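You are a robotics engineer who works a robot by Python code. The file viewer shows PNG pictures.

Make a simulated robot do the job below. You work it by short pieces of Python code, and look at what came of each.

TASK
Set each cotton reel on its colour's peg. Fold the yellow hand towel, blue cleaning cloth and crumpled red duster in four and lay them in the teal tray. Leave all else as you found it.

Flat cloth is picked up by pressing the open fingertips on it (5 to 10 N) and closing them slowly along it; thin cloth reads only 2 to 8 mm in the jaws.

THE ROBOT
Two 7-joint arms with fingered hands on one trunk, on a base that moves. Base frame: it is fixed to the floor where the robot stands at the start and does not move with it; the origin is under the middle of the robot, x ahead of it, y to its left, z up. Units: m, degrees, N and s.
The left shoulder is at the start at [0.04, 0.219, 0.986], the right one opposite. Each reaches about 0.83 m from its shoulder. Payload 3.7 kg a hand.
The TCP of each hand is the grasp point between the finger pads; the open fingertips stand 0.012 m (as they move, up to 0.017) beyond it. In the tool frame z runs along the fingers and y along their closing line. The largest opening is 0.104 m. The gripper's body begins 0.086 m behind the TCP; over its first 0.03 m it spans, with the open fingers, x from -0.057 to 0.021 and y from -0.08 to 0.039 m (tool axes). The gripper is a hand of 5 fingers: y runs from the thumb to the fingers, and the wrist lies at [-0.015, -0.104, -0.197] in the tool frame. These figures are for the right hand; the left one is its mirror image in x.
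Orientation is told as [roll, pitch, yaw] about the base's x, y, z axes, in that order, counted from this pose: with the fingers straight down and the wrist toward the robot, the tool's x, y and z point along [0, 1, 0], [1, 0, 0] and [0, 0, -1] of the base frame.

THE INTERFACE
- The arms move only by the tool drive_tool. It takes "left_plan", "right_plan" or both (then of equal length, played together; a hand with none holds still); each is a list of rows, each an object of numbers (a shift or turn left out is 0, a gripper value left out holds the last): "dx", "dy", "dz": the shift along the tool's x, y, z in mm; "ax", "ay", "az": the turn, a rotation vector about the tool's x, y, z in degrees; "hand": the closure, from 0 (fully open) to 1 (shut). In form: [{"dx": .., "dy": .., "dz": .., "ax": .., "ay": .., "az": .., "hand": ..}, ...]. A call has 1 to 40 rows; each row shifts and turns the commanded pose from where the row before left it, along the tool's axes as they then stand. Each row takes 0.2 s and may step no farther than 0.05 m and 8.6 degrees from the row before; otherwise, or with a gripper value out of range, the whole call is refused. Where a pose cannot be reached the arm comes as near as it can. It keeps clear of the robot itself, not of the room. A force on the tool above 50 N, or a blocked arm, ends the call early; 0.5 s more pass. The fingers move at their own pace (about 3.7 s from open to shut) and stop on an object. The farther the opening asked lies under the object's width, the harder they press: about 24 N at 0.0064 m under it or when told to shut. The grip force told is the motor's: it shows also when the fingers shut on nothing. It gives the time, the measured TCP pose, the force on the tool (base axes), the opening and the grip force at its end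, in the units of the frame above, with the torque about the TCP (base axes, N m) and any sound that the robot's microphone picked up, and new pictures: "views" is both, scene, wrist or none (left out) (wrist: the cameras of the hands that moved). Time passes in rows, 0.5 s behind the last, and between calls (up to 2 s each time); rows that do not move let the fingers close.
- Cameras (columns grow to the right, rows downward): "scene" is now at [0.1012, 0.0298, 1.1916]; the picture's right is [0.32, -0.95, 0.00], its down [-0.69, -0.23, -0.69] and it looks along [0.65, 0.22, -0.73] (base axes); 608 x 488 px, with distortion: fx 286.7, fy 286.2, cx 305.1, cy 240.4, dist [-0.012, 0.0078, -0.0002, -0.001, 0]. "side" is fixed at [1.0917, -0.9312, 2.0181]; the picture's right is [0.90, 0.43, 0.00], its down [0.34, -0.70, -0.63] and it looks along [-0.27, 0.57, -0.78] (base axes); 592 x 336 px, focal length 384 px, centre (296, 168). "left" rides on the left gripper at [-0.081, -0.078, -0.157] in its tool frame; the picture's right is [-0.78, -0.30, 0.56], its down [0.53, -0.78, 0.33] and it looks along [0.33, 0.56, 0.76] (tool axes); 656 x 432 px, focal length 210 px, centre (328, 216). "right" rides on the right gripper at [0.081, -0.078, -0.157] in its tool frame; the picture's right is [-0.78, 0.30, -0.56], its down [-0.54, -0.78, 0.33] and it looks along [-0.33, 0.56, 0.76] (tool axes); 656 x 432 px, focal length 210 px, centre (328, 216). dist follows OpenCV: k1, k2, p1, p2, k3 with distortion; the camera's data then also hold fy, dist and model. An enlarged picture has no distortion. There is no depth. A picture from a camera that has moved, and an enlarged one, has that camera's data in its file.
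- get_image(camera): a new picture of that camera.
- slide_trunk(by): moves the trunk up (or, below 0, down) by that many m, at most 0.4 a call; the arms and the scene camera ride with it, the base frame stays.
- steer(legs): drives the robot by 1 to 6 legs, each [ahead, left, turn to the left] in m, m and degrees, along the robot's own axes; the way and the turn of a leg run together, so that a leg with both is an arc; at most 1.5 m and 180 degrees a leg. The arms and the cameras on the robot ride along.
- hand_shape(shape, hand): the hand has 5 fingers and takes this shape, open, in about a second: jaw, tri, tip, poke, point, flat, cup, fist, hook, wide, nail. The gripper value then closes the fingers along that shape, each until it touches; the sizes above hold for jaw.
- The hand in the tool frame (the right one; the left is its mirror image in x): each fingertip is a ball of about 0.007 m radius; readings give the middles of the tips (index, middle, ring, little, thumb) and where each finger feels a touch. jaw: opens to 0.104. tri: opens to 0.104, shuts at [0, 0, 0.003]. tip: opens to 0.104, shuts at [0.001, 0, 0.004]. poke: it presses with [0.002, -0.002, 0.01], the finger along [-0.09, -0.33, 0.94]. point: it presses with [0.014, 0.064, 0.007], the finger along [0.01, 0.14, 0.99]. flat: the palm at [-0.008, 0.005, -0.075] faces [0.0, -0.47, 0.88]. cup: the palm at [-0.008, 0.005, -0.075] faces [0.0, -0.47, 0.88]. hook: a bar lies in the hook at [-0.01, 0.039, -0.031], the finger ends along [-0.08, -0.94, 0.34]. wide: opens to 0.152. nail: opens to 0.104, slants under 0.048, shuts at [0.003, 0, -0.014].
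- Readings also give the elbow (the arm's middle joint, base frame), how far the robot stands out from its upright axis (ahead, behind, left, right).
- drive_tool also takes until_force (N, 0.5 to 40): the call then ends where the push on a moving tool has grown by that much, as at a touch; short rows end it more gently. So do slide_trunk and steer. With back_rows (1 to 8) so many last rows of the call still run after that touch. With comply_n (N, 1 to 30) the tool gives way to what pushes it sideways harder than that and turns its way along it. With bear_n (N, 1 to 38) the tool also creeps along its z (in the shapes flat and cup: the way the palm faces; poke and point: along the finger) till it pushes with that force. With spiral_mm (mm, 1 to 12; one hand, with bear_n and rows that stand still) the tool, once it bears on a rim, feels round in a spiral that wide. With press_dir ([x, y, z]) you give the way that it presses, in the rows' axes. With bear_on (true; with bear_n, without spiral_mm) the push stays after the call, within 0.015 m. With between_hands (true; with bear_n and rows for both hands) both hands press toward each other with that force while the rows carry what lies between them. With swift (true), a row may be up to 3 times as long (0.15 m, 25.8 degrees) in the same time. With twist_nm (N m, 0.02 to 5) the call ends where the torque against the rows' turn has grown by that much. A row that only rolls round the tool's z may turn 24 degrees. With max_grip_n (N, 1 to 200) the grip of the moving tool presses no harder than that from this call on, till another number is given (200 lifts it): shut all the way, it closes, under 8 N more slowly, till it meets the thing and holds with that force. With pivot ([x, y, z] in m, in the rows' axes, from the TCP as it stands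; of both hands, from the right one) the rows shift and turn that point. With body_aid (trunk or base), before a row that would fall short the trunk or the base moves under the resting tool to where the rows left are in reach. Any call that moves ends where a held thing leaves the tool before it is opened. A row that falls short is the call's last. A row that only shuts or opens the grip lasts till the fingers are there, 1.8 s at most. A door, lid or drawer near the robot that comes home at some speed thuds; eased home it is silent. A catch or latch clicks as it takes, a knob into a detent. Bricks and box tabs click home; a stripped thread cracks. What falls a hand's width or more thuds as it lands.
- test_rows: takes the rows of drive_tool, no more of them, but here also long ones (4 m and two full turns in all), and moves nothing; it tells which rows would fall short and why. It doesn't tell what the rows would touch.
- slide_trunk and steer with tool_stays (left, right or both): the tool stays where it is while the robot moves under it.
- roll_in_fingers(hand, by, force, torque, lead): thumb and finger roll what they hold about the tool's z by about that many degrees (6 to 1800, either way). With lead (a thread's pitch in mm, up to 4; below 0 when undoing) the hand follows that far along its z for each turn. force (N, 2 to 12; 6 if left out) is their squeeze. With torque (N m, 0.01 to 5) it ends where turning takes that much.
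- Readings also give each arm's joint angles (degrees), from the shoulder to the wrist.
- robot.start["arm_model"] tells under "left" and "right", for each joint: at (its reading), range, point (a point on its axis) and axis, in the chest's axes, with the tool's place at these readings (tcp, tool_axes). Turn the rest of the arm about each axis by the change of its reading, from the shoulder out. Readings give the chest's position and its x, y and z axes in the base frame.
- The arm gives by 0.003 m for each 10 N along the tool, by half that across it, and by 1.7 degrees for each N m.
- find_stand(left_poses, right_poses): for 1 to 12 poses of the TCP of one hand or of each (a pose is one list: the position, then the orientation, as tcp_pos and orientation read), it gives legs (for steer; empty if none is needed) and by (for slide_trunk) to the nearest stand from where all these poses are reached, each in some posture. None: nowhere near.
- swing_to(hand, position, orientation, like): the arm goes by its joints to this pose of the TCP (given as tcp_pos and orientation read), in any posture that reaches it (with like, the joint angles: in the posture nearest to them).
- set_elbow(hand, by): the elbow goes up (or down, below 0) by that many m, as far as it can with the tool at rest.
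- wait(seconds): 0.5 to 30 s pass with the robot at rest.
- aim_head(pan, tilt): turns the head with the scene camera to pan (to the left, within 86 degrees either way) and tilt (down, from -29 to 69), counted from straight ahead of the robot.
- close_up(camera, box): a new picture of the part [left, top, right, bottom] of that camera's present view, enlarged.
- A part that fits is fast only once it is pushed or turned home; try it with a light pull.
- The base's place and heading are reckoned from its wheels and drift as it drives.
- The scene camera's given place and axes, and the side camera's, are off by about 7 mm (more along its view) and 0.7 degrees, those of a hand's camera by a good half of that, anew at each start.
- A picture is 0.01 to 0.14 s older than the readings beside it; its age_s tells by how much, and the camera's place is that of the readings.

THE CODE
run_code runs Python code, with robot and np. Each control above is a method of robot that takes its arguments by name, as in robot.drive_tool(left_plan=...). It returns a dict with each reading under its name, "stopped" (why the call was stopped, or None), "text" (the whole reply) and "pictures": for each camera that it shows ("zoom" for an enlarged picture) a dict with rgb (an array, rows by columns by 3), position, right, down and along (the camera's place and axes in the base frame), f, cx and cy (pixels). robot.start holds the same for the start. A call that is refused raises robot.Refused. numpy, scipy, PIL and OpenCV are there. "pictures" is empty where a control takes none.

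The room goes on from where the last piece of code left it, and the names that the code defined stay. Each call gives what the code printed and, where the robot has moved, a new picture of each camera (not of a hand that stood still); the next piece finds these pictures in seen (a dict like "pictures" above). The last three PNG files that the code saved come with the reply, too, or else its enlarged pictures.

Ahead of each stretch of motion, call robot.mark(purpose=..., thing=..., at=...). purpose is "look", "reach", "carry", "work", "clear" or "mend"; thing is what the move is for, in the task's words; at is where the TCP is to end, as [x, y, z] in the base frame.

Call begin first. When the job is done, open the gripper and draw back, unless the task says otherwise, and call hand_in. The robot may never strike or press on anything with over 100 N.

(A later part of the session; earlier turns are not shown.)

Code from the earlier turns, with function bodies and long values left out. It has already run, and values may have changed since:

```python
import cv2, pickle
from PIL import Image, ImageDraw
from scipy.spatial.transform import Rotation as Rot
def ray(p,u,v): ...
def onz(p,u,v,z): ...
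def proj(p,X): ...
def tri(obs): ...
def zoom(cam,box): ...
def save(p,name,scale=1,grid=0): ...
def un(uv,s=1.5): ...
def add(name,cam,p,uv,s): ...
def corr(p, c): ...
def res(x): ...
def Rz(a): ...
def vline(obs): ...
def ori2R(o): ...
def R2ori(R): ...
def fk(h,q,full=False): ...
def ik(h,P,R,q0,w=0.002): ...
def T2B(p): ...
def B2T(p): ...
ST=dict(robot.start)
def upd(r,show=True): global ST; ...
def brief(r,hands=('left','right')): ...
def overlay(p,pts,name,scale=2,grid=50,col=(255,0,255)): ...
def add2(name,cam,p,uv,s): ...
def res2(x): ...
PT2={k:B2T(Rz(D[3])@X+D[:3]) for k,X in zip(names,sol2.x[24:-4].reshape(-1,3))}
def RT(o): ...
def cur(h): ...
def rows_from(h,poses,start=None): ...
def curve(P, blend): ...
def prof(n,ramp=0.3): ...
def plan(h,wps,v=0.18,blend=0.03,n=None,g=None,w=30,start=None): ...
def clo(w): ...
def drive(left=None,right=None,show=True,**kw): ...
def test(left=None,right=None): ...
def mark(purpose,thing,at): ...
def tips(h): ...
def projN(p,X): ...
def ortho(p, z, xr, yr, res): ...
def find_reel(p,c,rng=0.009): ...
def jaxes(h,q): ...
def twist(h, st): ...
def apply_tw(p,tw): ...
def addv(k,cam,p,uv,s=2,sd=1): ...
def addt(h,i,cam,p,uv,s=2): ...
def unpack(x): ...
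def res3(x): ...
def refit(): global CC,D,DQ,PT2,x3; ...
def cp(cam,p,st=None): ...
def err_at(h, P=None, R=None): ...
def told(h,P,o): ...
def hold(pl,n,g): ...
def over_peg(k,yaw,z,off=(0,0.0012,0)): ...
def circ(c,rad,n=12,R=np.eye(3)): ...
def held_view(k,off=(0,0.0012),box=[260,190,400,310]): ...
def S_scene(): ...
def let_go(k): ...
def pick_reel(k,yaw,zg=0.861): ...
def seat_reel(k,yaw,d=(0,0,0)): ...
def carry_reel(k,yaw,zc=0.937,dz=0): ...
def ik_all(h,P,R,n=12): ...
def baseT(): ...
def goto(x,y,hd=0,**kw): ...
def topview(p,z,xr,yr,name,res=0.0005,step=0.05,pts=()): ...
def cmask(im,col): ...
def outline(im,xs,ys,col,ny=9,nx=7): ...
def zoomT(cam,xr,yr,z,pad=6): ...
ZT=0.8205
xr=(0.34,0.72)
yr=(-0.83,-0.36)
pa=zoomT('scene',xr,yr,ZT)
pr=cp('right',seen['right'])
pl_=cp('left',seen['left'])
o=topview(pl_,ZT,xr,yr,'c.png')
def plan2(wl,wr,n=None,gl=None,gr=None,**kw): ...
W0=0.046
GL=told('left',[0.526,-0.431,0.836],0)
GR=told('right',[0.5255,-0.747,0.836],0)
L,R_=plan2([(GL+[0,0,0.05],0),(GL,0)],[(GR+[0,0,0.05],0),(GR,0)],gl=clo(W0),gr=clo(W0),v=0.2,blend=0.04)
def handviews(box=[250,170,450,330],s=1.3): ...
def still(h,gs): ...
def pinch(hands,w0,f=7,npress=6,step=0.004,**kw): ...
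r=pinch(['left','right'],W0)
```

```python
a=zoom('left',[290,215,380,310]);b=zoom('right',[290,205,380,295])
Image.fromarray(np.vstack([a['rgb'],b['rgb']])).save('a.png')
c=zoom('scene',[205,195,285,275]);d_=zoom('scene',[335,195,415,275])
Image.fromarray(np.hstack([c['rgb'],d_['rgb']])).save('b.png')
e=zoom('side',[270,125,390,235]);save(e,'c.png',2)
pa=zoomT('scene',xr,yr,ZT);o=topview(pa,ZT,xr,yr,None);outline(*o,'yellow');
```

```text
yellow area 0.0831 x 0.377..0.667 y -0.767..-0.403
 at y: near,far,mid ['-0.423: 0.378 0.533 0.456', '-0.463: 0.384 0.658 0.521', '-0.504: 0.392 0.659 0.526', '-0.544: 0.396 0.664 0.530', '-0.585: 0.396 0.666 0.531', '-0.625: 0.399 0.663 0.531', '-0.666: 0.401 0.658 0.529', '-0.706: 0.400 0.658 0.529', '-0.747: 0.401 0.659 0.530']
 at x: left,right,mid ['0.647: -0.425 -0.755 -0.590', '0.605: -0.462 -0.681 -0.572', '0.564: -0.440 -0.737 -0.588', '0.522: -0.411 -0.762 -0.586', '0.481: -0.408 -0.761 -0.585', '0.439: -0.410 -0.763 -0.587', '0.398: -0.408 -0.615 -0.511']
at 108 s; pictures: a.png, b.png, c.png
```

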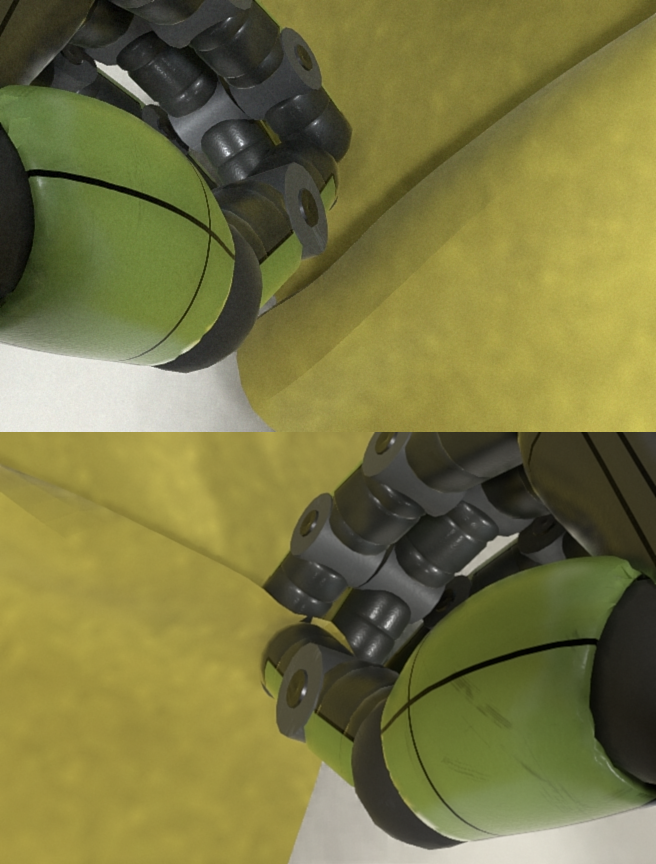

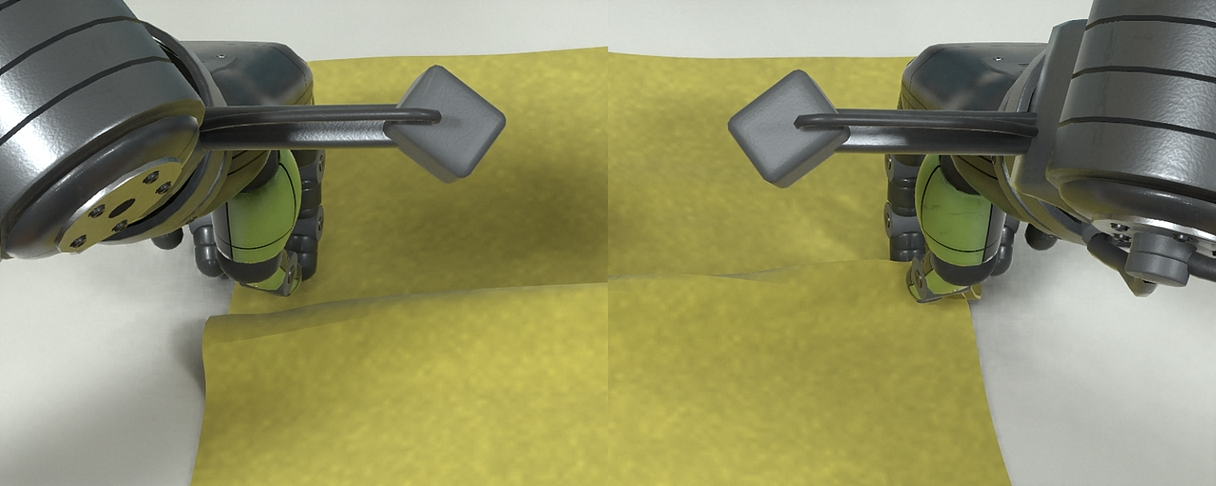

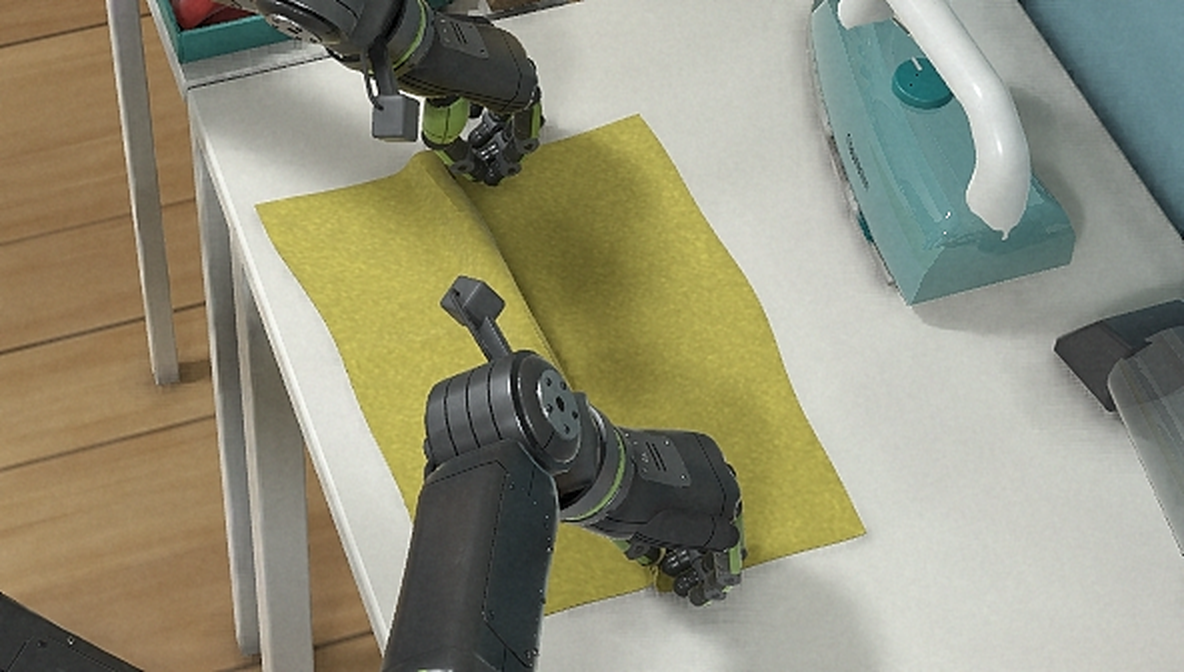

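```python
sd=cp('side',e);scn=cp('scene',c)
DR=np.array([0,0.0085,0]) # side camera frame to present odometry frame
def shift(p,d): q=dict(p);q['position']=p['position']+T2B(d);return q
print('crest',B2T(tri([(scn,208,319),(shift(sd,DR),*un((418,153),2))])[0]))
print('FL corner side',B2T(onz(shift(sd,DR),*un((640,114),2),ZT)),'NL',B2T(onz(shift(sd,DR),*un((255,205),2),ZT)),'FR',B2T(onz(shift(sd,DR),*un((866,534),2),ZT)))
lf=cp('left',seen['left']);rt=cp('right',seen['right'])
print('FL corner left cam',B2T(onz(lf,293,181,ZT)),'FR right cam',B2T(onz(rt,365,176,ZT)),'NR',B2T(onz(rt,295,422,ZT)))
topview(lf,ZT,(0.36,0.70),(-0.62,-0.38),'a.png',pts=[t+err_at('left')[0] for t in tips('left')]);topview(pa,ZT,xr,yr,'b.png')
overlay(scn,[T2B(t+err_at('left')[0]) for t in tips('left')],'c.png',1.5)
print(err_at('left'),err_at('right'))
```

```text
crest [ 0.4922 -0.4126  0.8434]
FL corner side [ 0.6557 -0.4068  0.8205] NL [ 0.378  -0.4078  0.8205] FR [ 0.6606 -0.7687  0.8205]
FL corner left cam [ 0.6554 -0.4054  0.8205] FR right cam [ 0.66   -0.7647  0.8205] NR [ 0.4057 -0.7687  0.8205]
(array([ 0.001 ,  0.0037, -0.0002]), array([ 0.2941, -0.0716,  0.4087])) (array([-0.001 , -0.0019, -0.0012]), array([-0.3713,  0.0932,  0.1894]))
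at 108 s; pictures: a.png, b.png, c.png
```

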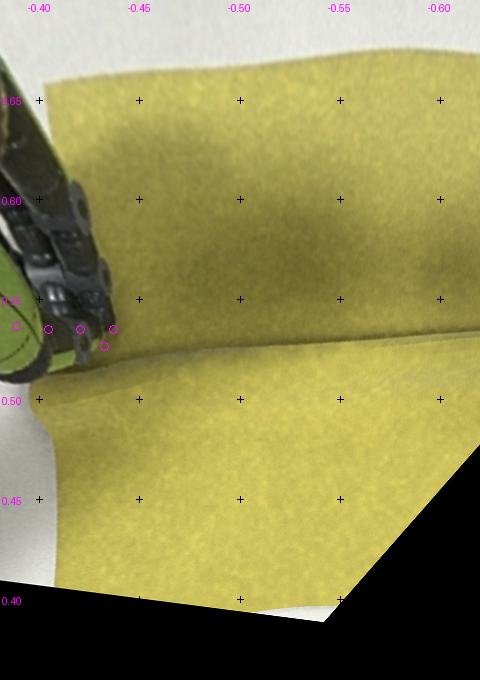

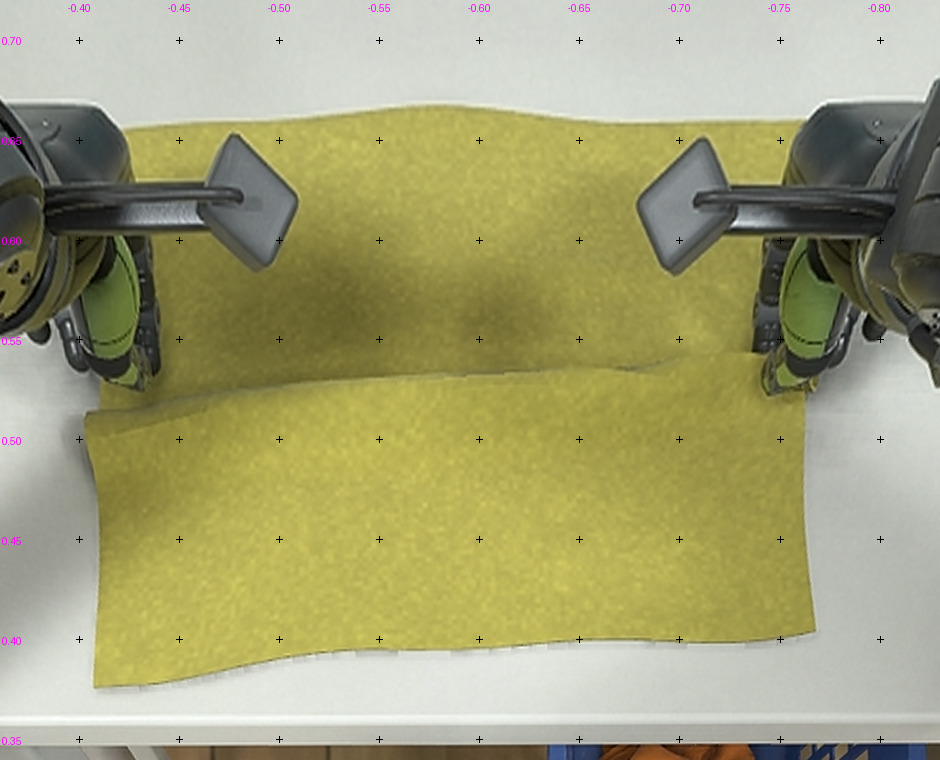

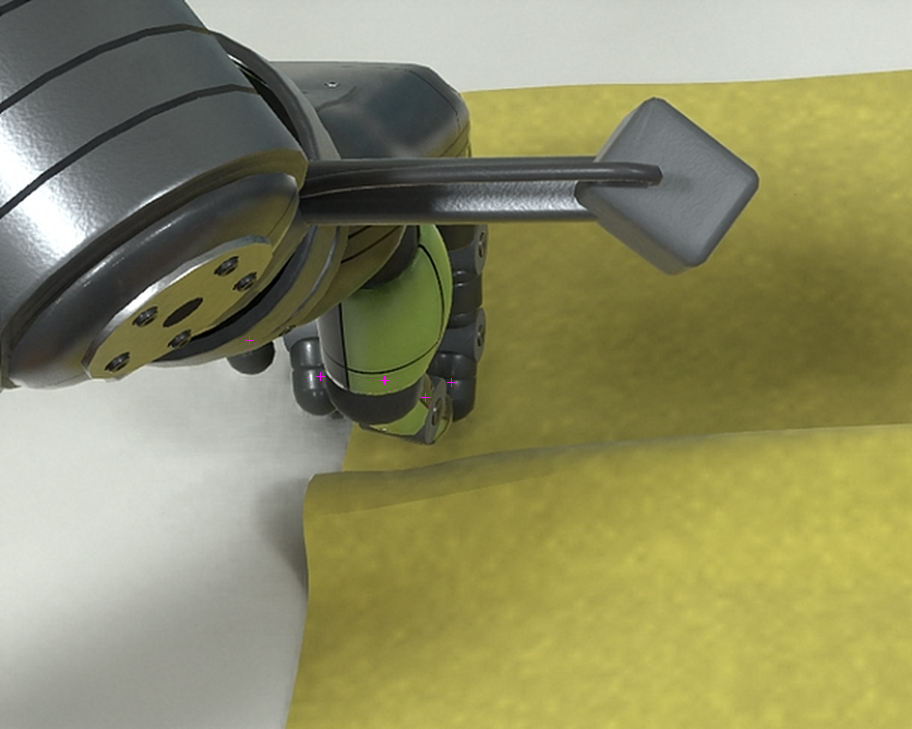

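```python
EXTRA={'left':np.array([0,0,-0.0043]),'right':np.zeros(3)}
_err=err_at
def err_at(h,P=None,R=None):
    e,a=_err(h,P,R);return e+EXTRA[h],a
def loads(h):
    p,R=cur(h);F=B2T(ST.get(h+'_mean force',ST[h+'_ft_force']));M=B2T(ST[h+'_moment'])
    print(h,'F(T)',F,'F now',B2T(ST[h+'_ft_force']),'M tool',R.T@M,'tips',ST[h+'_fingertips'])
mark('mend','yellow hand towel',cur('left')[0])
loads('left');loads('right')
r=drive(left=still('left',[clo(W0)]*4),bear_n=6,bear_on=True)
loads('left');loads('right')
a=zoom('left',[270,190,420,330]);save(a,'a.png',1.3)
e=zoom('side',[270,125,390,235]);save(e,'b.png',1.6)
```

```text
left F(T) [0.4172 0.2524 6.51  ] F now [ 0.5008 -0.1979  1.7   ] M tool [ 0.      0.0001 -0.01  ] tips [[-0.0055, 0.0087, 0.0025], [0.0113, 0.0084, 0.0014], [0.0274, 0.0085, 0.0001], [0.0431, 0.0101, -0.0121], [-0.0009, 0.0002, -0.0015]]
right F(T) [0.5226 0.0291 6.1   ] F now [-0.3756  0.7674  2.2   ] M tool [-0.0217 -0.0208  0.0097] tips [[0.0049, 0.0119, 0.0025], [-0.011, 0.0105, 0.0014], [-0.0267, 0.0097, 0.0008], [-0.0435, 0.012, -0.0118], [0.0019, -0.0013, -0.0012]]
t 109.8 stopped None base [0.4017, -0.4267, 43.0] chest [0.4029, -0.4236, 1.1361]
  left T [ 0.5263 -0.4351  0.8345] ori [-0.1 -0.6 -0.1] F [0.6, 0.3, 5.3] w 0.0277 g 3.8 q [44.7, 34.1, -50.4, 106.8, 26.9, -84.3, 51.0]
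left F(T) [1.095  0.0524 5.    ] F now [ 0.6422 -0.1939  5.3   ] M tool [-0.0706  0.0019  0.0201] tips [[-0.0056, 0.0216, 0.0022], [0.0111, 0.0222, 0.0027], [0.0264, 0.0234, 0.0006], [0.0436, 0.0257, -0.0121], [-0.001, -0.0057, -0.001]]
right F(T) [0.5788 0.2924 3.64  ] F now [0.4887 0.2262 3.6   ] M tool [-0.0214 -0.0067  0.0099] tips [[0.0053, 0.0097, 0.0044], [-0.0107, 0.0099, 0.0033], [-0.0274, 0.0053, 0.0011], [-0.0427, 0.0083, -0.0119], [-0.0006, -0.0076, 0.0019]]
at 110 s; pictures: scene, right, left, side, a.png, b.png
```

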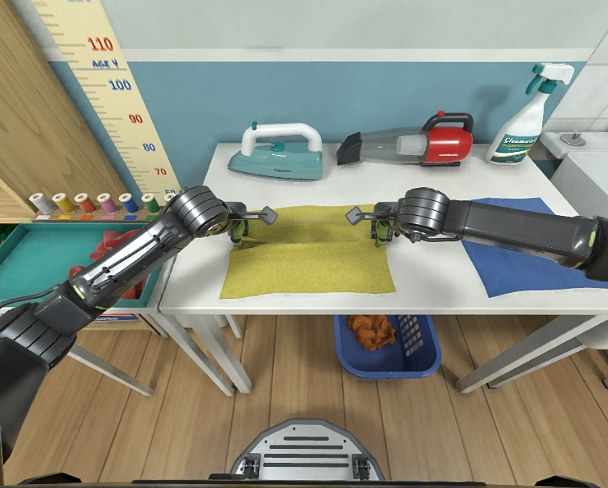

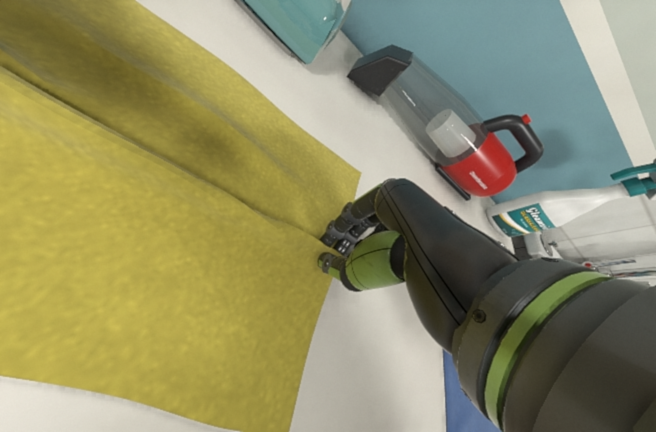

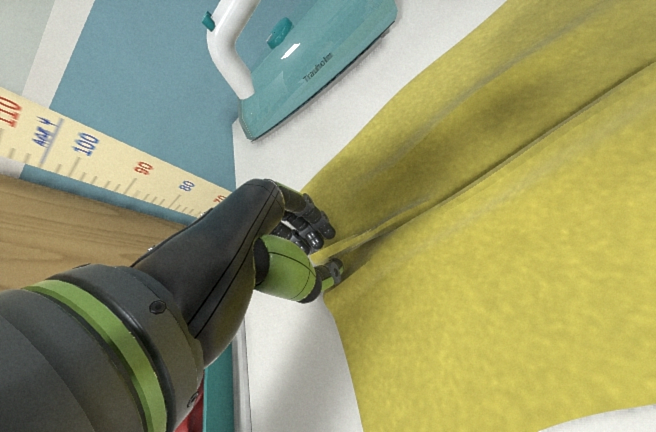

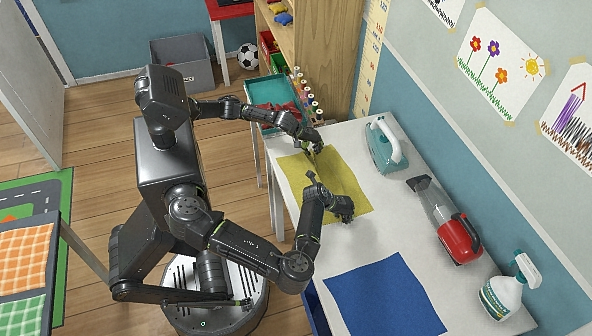

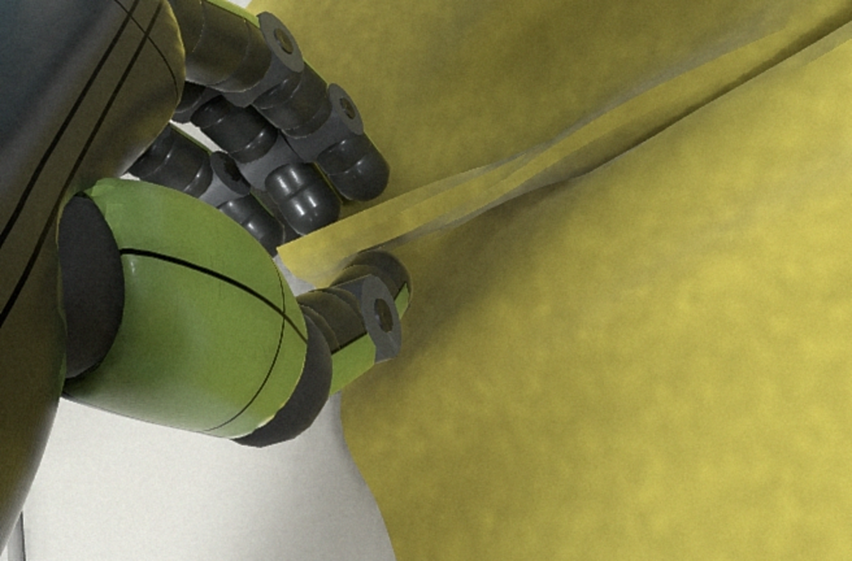

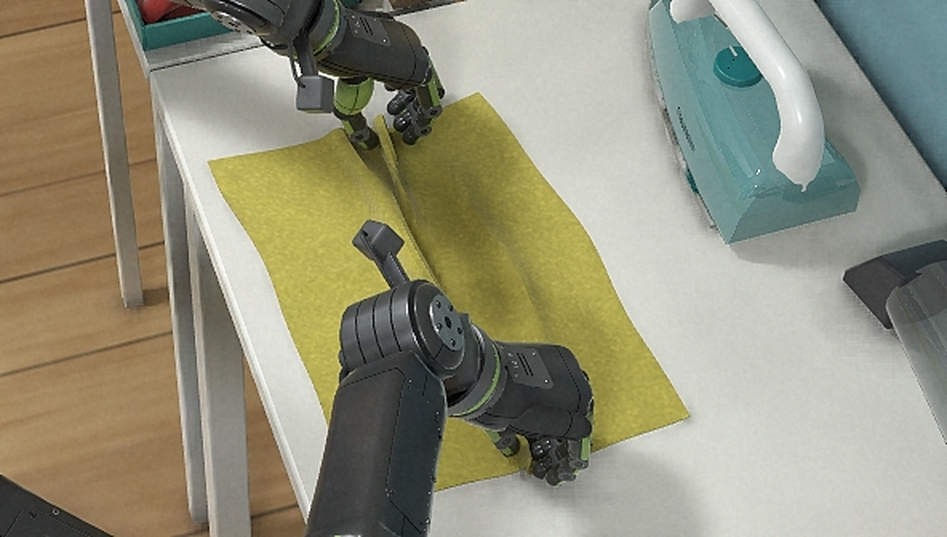

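```python
print(r['text'])
g=robot.get_image(camera='scene');print({k:v for k,v in g.items() if k!='pictures'})
pa=zoomT('scene',xr,yr,ZT);o=topview(pa,ZT,xr,yr,'a.png');outline(*o,'yellow');
a=zoom('left',[280,205,390,310]);b=zoom('right',[290,205,380,295])
Image.fromarray(np.vstack([a['rgb'],b['rgb']])).save('b.png')
e1=zoom('side',[285,135,335,165]);e2=zoom('side',[325,198,375,228])
save(np.vstack([e1['rgb'],e2['rgb']]),'c.png',1.4)
```

```text
clock: 109.8
left_tcp_pos: [0.6814, 0.0451, 0.8345]
left_orientation: [-0.1, -0.6, 43.3]
left_ft_force: [0.6, 0.3, 5.3]
left_mean force: [0.76, 0.79, 5.0]
left_still pressing with: 6
left_moment: [0.05, -0.05, -0.02]
left_grip_width: 0.0277
left_grasp_force: 3.8
left_shape: jaw
left_fingertips: [[-0.0056, 0.0216, 0.0022], [0.0111, 0.0222, 0.0027], [0.0264, 0.0234, 0.0006], [0.0436, 0.0257, -0.0121], [-0.001, -0.0057, -0.001]]
left_joint angles: [44.7, 34.1, -50.4, 106.8, 26.9, -84.3, 51.0]
left_elbow: [0.3118, 0.0192, 0.953]
right_tcp_pos: [0.8951, -0.1789, 0.8317]
right_orientation: [0.1, -0.5, 43.7]
right_ft_force: [0.2, 0.5, 3.6]
right_mean force: [0.22, 0.61, 3.64]
right_moment: [0.01, -0.02, -0.01]
right_grip_width: 0.0053
right_grasp_force: 0.5
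right_shape: jaw
right_fingertips: [[0.0053, 0.0097, 0.0044], [-0.0107, 0.0099, 0.0033], [-0.0274, 0.0053, 0.0011], [-0.0427, 0.0083, -0.0119], [-0.0006, -0.0076, 0.0019]]
right_joint angles: [76.2, 44.2, -92.6, 106.5, -139.4, 66.8, -106.3]
right_elbow: [0.893, -0.546, 1.0778]
left joints allow a turn about the tool's z of: [200.0, -50.0]
trunk travel left (down, up): [-0.374, 0.098]
robot x, y, heading: [0.4017, -0.4267, 43.0]
stands out: [0.59, 0.36, 0.46, 0.49]
chest position: [0.4029, -0.4236, 1.1361]
chest axes: [[0.7272, 0.6864, -0.0015], [-0.6864, 0.7272, 0.0002], [0.0012, 0.0009, 1.0]]
head pan, tilt: [0.1, 49.9]
{'stopped': None, 'text': 'taken', 'taken': ''}
yellow area 0.0781 x 0.381..0.657 y -0.766..-0.406
 at y: near,far,mid ['-0.426: 0.382 0.551 0.466', '-0.466: 0.387 0.602 0.494', '-0.506: 0.394 0.642 0.518', '-0.546: 0.396 0.650 0.523', '-0.586: 0.395 0.654 0.525', '-0.625: 0.397 0.653 0.525', '-0.665: 0.398 0.653 0.525', '-0.705: 0.396 0.656 0.526', '-0.745: 0.396 0.524 0.460']
 at x: left,right,mid ['0.637: -0.497 -0.691 -0.594', '0.598: -0.436 -0.743 -0.589', '0.558: -0.441 -0.737 -0.589', '0.519: -0.436 -0.764 -0.600', '0.480: -0.410 -0.762 -0.586', '0.440: -0.410 -0.762 -0.586', '0.401: -0.407 -0.766 -0.586']
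at 110 s; pictures: a.png, b.png, c.png
```

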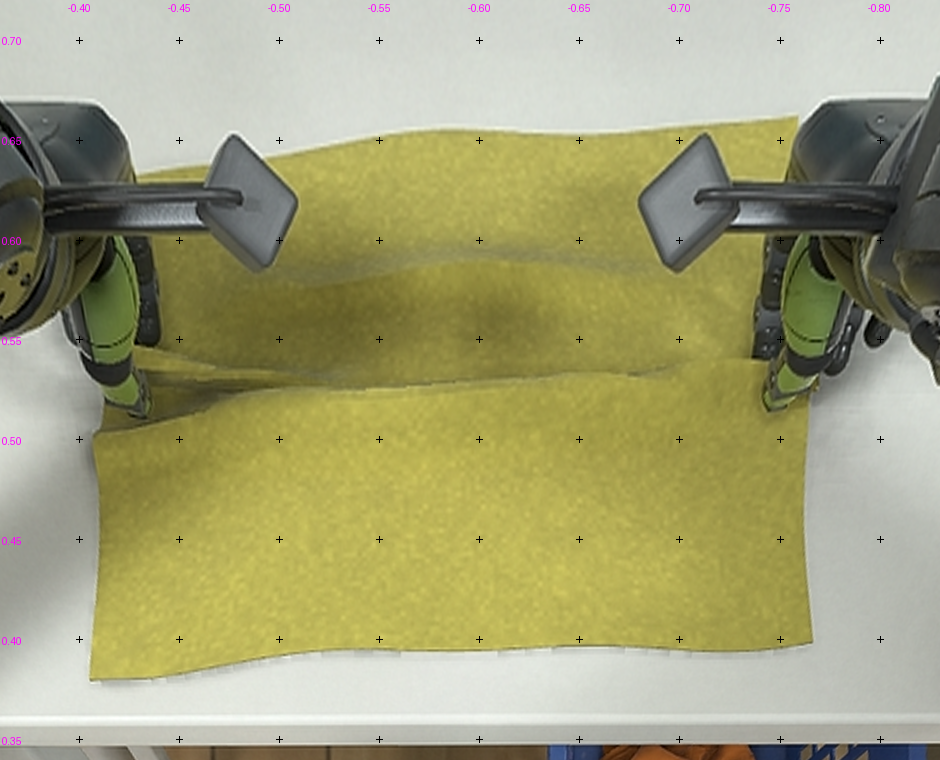

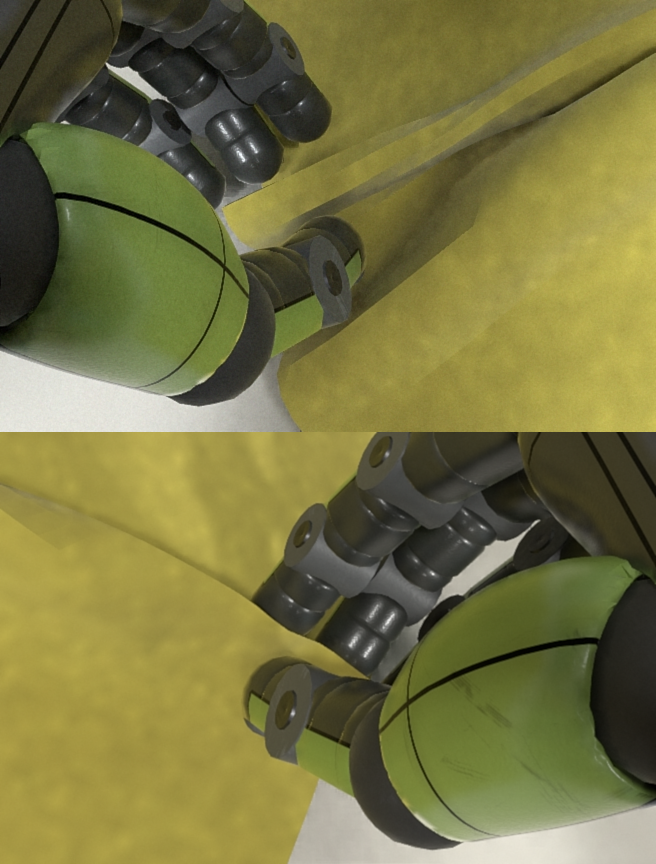

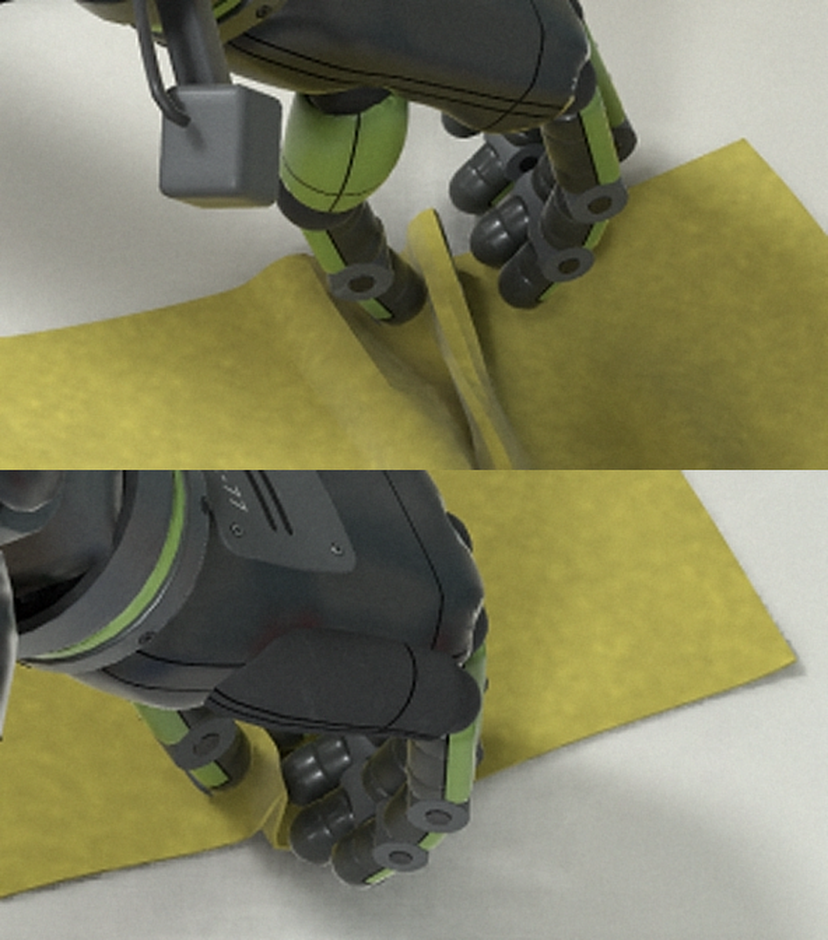

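```python
def pitchR(yaw,tilt):
    # tilt>0 lowers the thumb (about the tool's x)
    return RT(yaw)@Rot.from_euler('x',-tilt,degrees=True).as_matrix()
print('thumb dz',(pitchR(0,3)@[0,-0.03,0])[2])
p,R=cur('left');G=told('left',[0.590,-0.437,0.8345],0)
mark('mend','yellow hand towel',G+[0.05,0,-0.003])
pl=plan('left',[([p[0],p[1],0.875],0),([G[0],G[1],0.875],0),(G,0)],v=0.12,blend=0.018,g=clo(0.036))
r=drive(left=pl);loads('left')
p,R=cur('left')
pl=still('left',[clo(0.036)]*3)+[(p+[0.05*s,0,0],R,clo(0.036)) for s in prof(7)]
r=drive(left=pl,bear_n=3);loads('left');loads('right')
pa=zoomT('scene',xr,yr,ZT);o=topview(pa,ZT,xr,yr,'a.png');outline(*o,'yellow');
e=zoom('side',[270,125,390,235]);save(e,'b.png',1.6)
```

```text
thumb dz -0.001570078687288315
t 112.2 stopped None base [0.4017, -0.4267, 43.0] chest [0.4032, -0.4232, 1.1361]
  left T [ 0.5894 -0.4409  0.8362] ori [-0.1  0.2  0. ] F [-0.3, 0.3, 1.9] w 0.0356 g 0.1 q [50.8, 27.1, -49.8, 90.4, 28.5, -79.7, 44.0]
left F(T) [1.095  0.0524 5.    ] F now [-0.0121  0.4241  1.9   ] M tool [-0.0149 -0.0279  0.0001] tips [[-0.0064, 0.0249, 0.0041], [0.0106, 0.0251, 0.004], [0.0271, 0.0259, 0.0004], [0.043, 0.0272, -0.0117], [0.0001, -0.0259, 0.0025]]
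t 114.7 stopped None base [0.4017, -0.4267, 43.0] chest [0.4032, -0.4236, 1.136]
  left T [ 0.6381 -0.4418  0.8357] ori [-0.1  0.2 -0.2] F [0.1, -1.2, 3.3] w 0.0373 g 0.1 q [55.6, 21.7, -49.6, 75.8, 29.5, -74.0, 38.1]
left F(T) [1.095  0.0524 5.    ] F now [-0.7513 -0.941   3.3   ] M tool [-0.03   -0.0555  0.0402] tips [[-0.0064, 0.0249, 0.0041], [0.0125, 0.027, 0.0047], [0.0271, 0.0259, 0.0004], [0.043, 0.0272, -0.0117], [0.0001, -0.0259, 0.0025]]
right F(T) [0.5788 0.2924 3.64  ] F now [0.3393 0.5049 3.9   ] M tool [-0.0073 -0.0071  0.0199] tips [[0.0053, 0.0097, 0.0044], [-0.0107, 0.0099, 0.0033], [-0.0274, 0.0053, 0.0011], [-0.0427, 0.0083, -0.0119], [0.0, -0.0082, 0.0015]]
yellow area 0.0898 x 0.382..0.682 y -0.766..-0.405
 at y: near,far,mid ['-0.425: 0.383 0.619 0.501', '-0.465: 0.387 0.680 0.533', '-0.505: 0.394 0.675 0.534', '-0.545: 0.396 0.673 0.534', '-0.585: 0.395 0.668 0.532', '-0.625: 0.397 0.659 0.528', '-0.665: 0.398 0.655 0.526', '-0.705: 0.396 0.657 0.526', '-0.745: 0.396 0.660 0.528']
 at x: left,right,mid ['0.662: -0.433 -0.615 -0.524', '0.619: -0.411 -0.678 -0.544', '0.575: -0.412 -0.740 -0.576', '0.532: -0.411 -0.745 -0.578', '0.489: -0.411 -0.762 -0.586', '0.446: -0.411 -0.762 -0.586', '0.403: -0.407 -0.766 -0.586']
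at 115 s; pictures: scene, left, side, a.png, b.png
```

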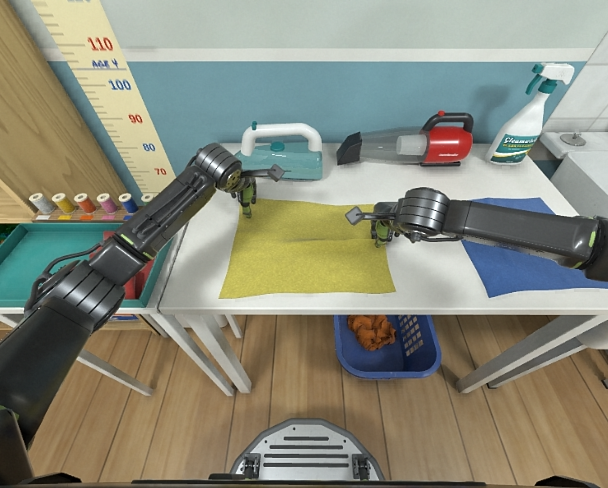

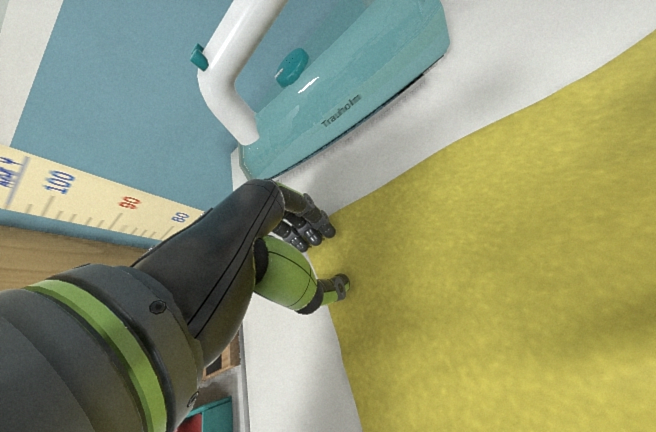

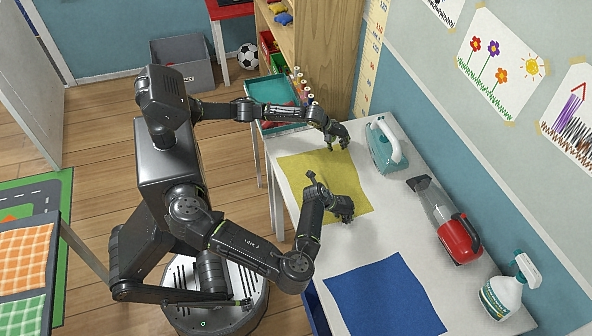

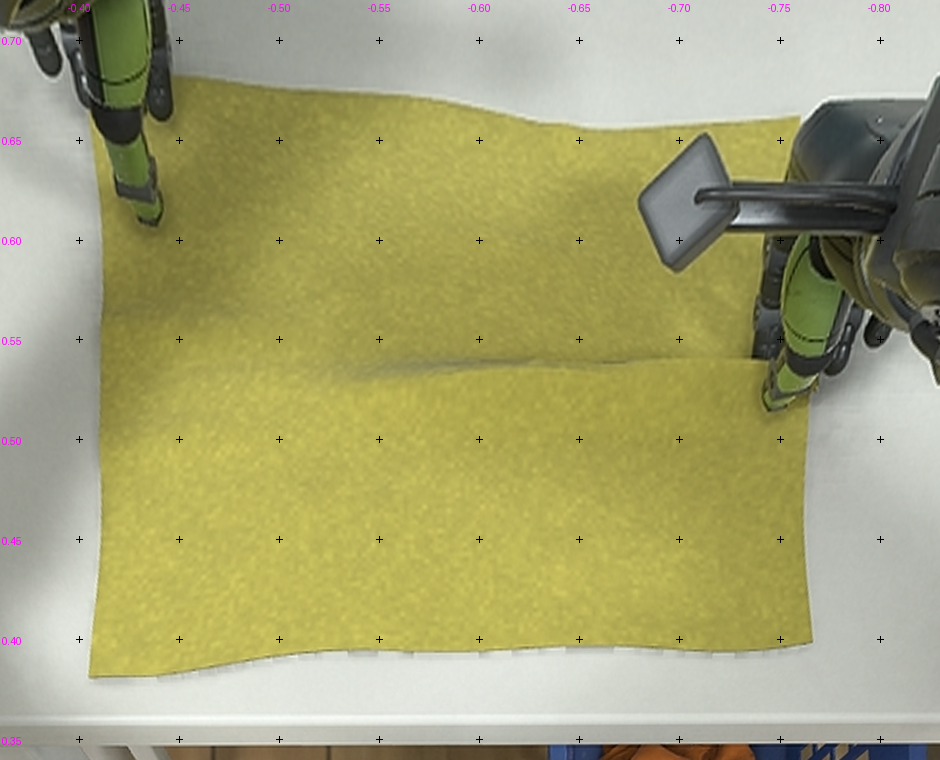

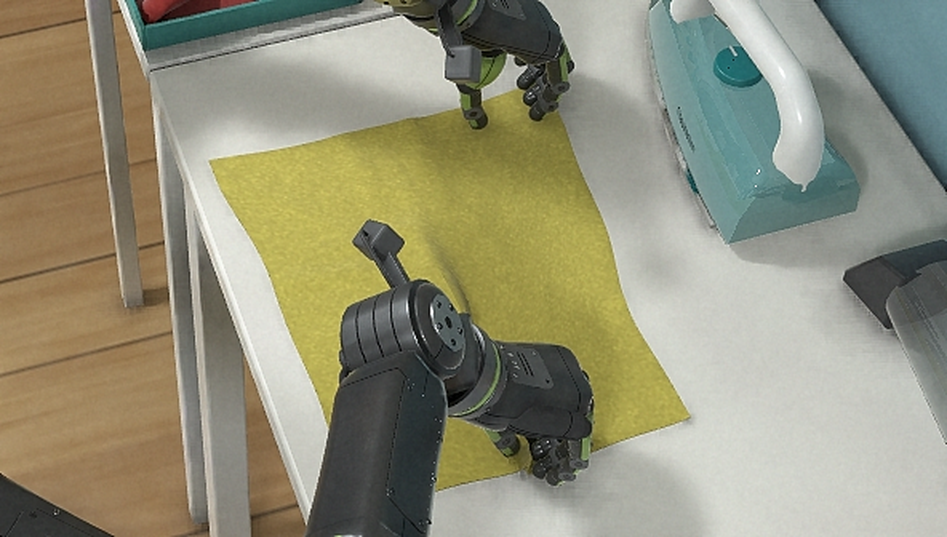

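```python
RL=pitchR(0,3);p,R=cur('left');G=told('left',[0.532,-0.433,0.835],RL)
mark('reach','yellow hand towel',G-[0,0,0.004])
pl=plan('left',[([p[0],p[1],0.862],0),([G[0],G[1],0.862],RL),(G,RL)],v=0.12,blend=0.015,g=clo(W0))
r=drive(left=pl)
r=drive(left=still('left',[clo(W0)]*5),bear_n=7,bear_on=True);loads('left')
```

```text
t 116.8 stopped None base [0.4017, -0.4267, 43.0] chest [0.403, -0.4234, 1.1354]
  left T [ 0.5319 -0.4366  0.8387] ori [-0.  -2.7  0.4] F [-0.3, 0.2, 0.5] w 0.0469 g 0.1 q [44.0, 33.3, -49.4, 107.3, 24.2, -84.2, 51.1]
t 117.9 stopped None base [0.4017, -0.4267, 43.0] chest [0.4027, -0.4243, 1.1355]
  left T [ 0.5317 -0.4367  0.8369] ori [-0.1 -2.6  0.4] F [0.3, -0.4, 8.4] w 0.0462 g 0.0 q [43.7, 33.3, -49.4, 107.0, 24.3, -83.8, 50.9]
left F(T) [-0.1373  0.1022  4.92  ] F now [-0.0566 -0.4968  8.4   ] M tool [ 0.3393 -0.0066 -0.0109] tips [[-0.0056, 0.0296, 0.0043], [0.0107, 0.0303, 0.0036], [0.0262, 0.0305, -0.0006], [0.0425, 0.0321, -0.0119], [-0.0002, -0.0312, 0.0031]]
at 118 s; pictures: scene, left, side
```

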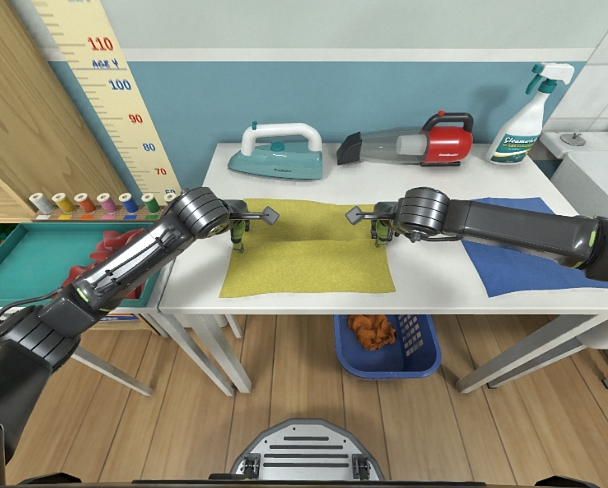

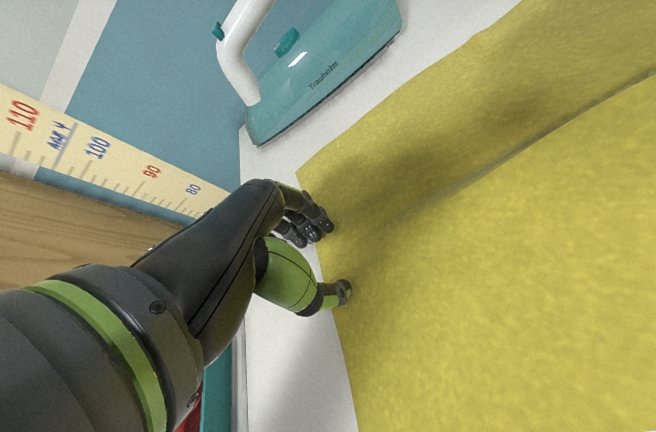

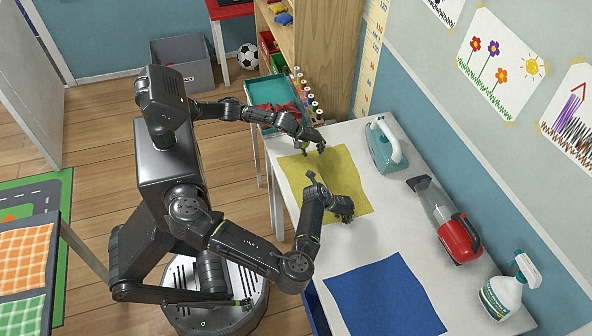

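```python
p,R=cur('left')
pl=[(p,pitchR(0,1.3),clo(W0)),(p,pitchR(0,0),clo(W0))]+[(p,pitchR(0,0),clo(W0))]*3
r=drive(left=pl,bear_n=7,bear_on=True);loads('left')
```

```text
t 119.2 stopped None base [0.4017, -0.4267, 43.0] chest [0.4029, -0.4241, 1.1355]
  left T [ 0.5323 -0.4368  0.8357] ori [ 0.2 -0.5 -0.1] F [0.4, -0.1, 8.1] w 0.0469 g 0.0 q [44.7, 32.7, -49.3, 105.3, 26.4, -84.8, 49.4]
left F(T) [ 0.3643 -0.3716  5.96  ] F now [ 0.2221 -0.3474  8.1   ] M tool [ 0.2755 -0.0151 -0.0192] tips [[-0.0056, 0.0296, 0.0043], [0.0107, 0.0303, 0.0036], [0.0262, 0.0305, -0.0006], [0.0425, 0.0321, -0.0119], [-0.0002, -0.0312, 0.0031]]
at 119 s; pictures: scene, side
```

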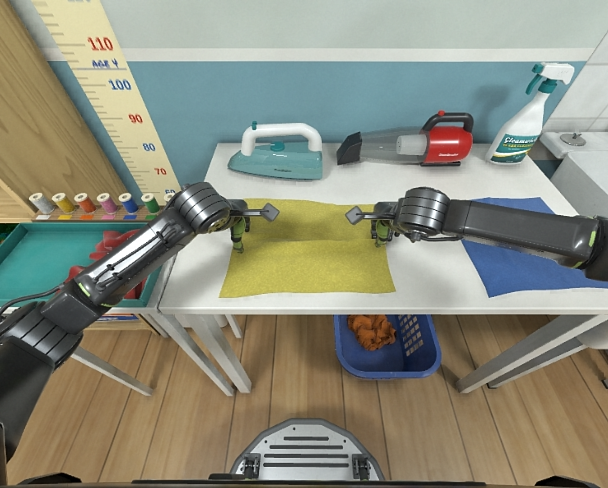

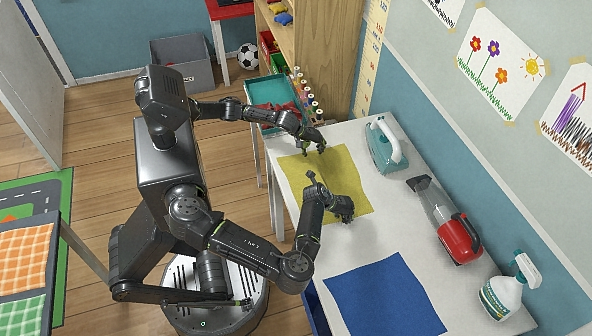

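```python
r=drive(left=still('left',[1.0]*3),bear_n=7);loads('left')
print([l for l in r['text'].split('\n') if not l.startswith(('left_','right_'))])
pa=zoomT('scene',xr,yr,ZT);o=topview(pa,ZT,xr,yr,'a.png');outline(*o,'yellow');
a=zoom('left',[280,205,390,310]);save(a,'b.png',1.3)
e1=zoom('side',[285,135,335,165]);save(e1,'c.png',1.4)
```

```text
t 122.7 stopped None base [0.4017, -0.4267, 43.0] chest [0.4027, -0.4241, 1.1355]
  left T [ 0.5324 -0.4364  0.8367] ori [ 0.2 -0.7 -0.2] F [-0.4, -0.3, 6.1] w 0.0 g 24.3 q [44.7, 32.7, -49.2, 105.5, 26.4, -84.8, 49.4]
left F(T) [-0.3267  0.2949  6.58  ] F now [-0.4968  0.0566  6.1   ] M tool [ 0.0839 -0.0311  0.0099] tips [[-0.007, 0.0021, 0.0046], [0.0125, -0.0003, 0.0037], [0.0278, 0.0002, -0.0005], [0.0415, 0.0027, -0.0133], [-0.0005, -0.0092, 0.0035]]
['clock: 122.7', "left joints allow a turn about the tool's z of: [190.0, -50.0]", 'trunk travel left (down, up): [-0.374, 0.098]', 'robot x, y, heading: [0.4017, -0.4267, 43.0]', 'stands out: [0.58, 0.36, 0.46, 0.49]', 'chest position: [0.4027, -0.4241, 1.1355]', 'chest axes: [[0.7272, 0.6864, -0.001], [-0.6864, 0.7272, 0.0002], [0.0009, 0.0005, 1.0]]', 'head pan, tilt: [0.1, 49.9]']
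yellow area 0.0766 x 0.396..0.665 y -0.764..-0.396
 at y: near,far,mid ['-0.416: 0.406 0.528 0.467', '-0.457: 0.408 0.616 0.512', '-0.498: 0.411 0.660 0.535', '-0.539: 0.410 0.663 0.536', '-0.580: 0.406 0.665 0.535', '-0.621: 0.405 0.660 0.532', '-0.662: 0.403 0.655 0.529', '-0.703: 0.397 0.657 0.527', '-0.744: 0.396 0.602 0.499']
 at x: left,right,mid ['0.645: -0.503 -0.699 -0.601', '0.607: -0.434 -0.682 -0.558', '0.569: -0.440 -0.738 -0.589', '0.531: -0.413 -0.745 -0.579', '0.493: -0.409 -0.761 -0.585', '0.454: -0.404 -0.757 -0.580', '0.416: -0.397 -0.757 -0.577']
at 123 s; pictures: scene, left, side, a.png, b.png, c.png
```

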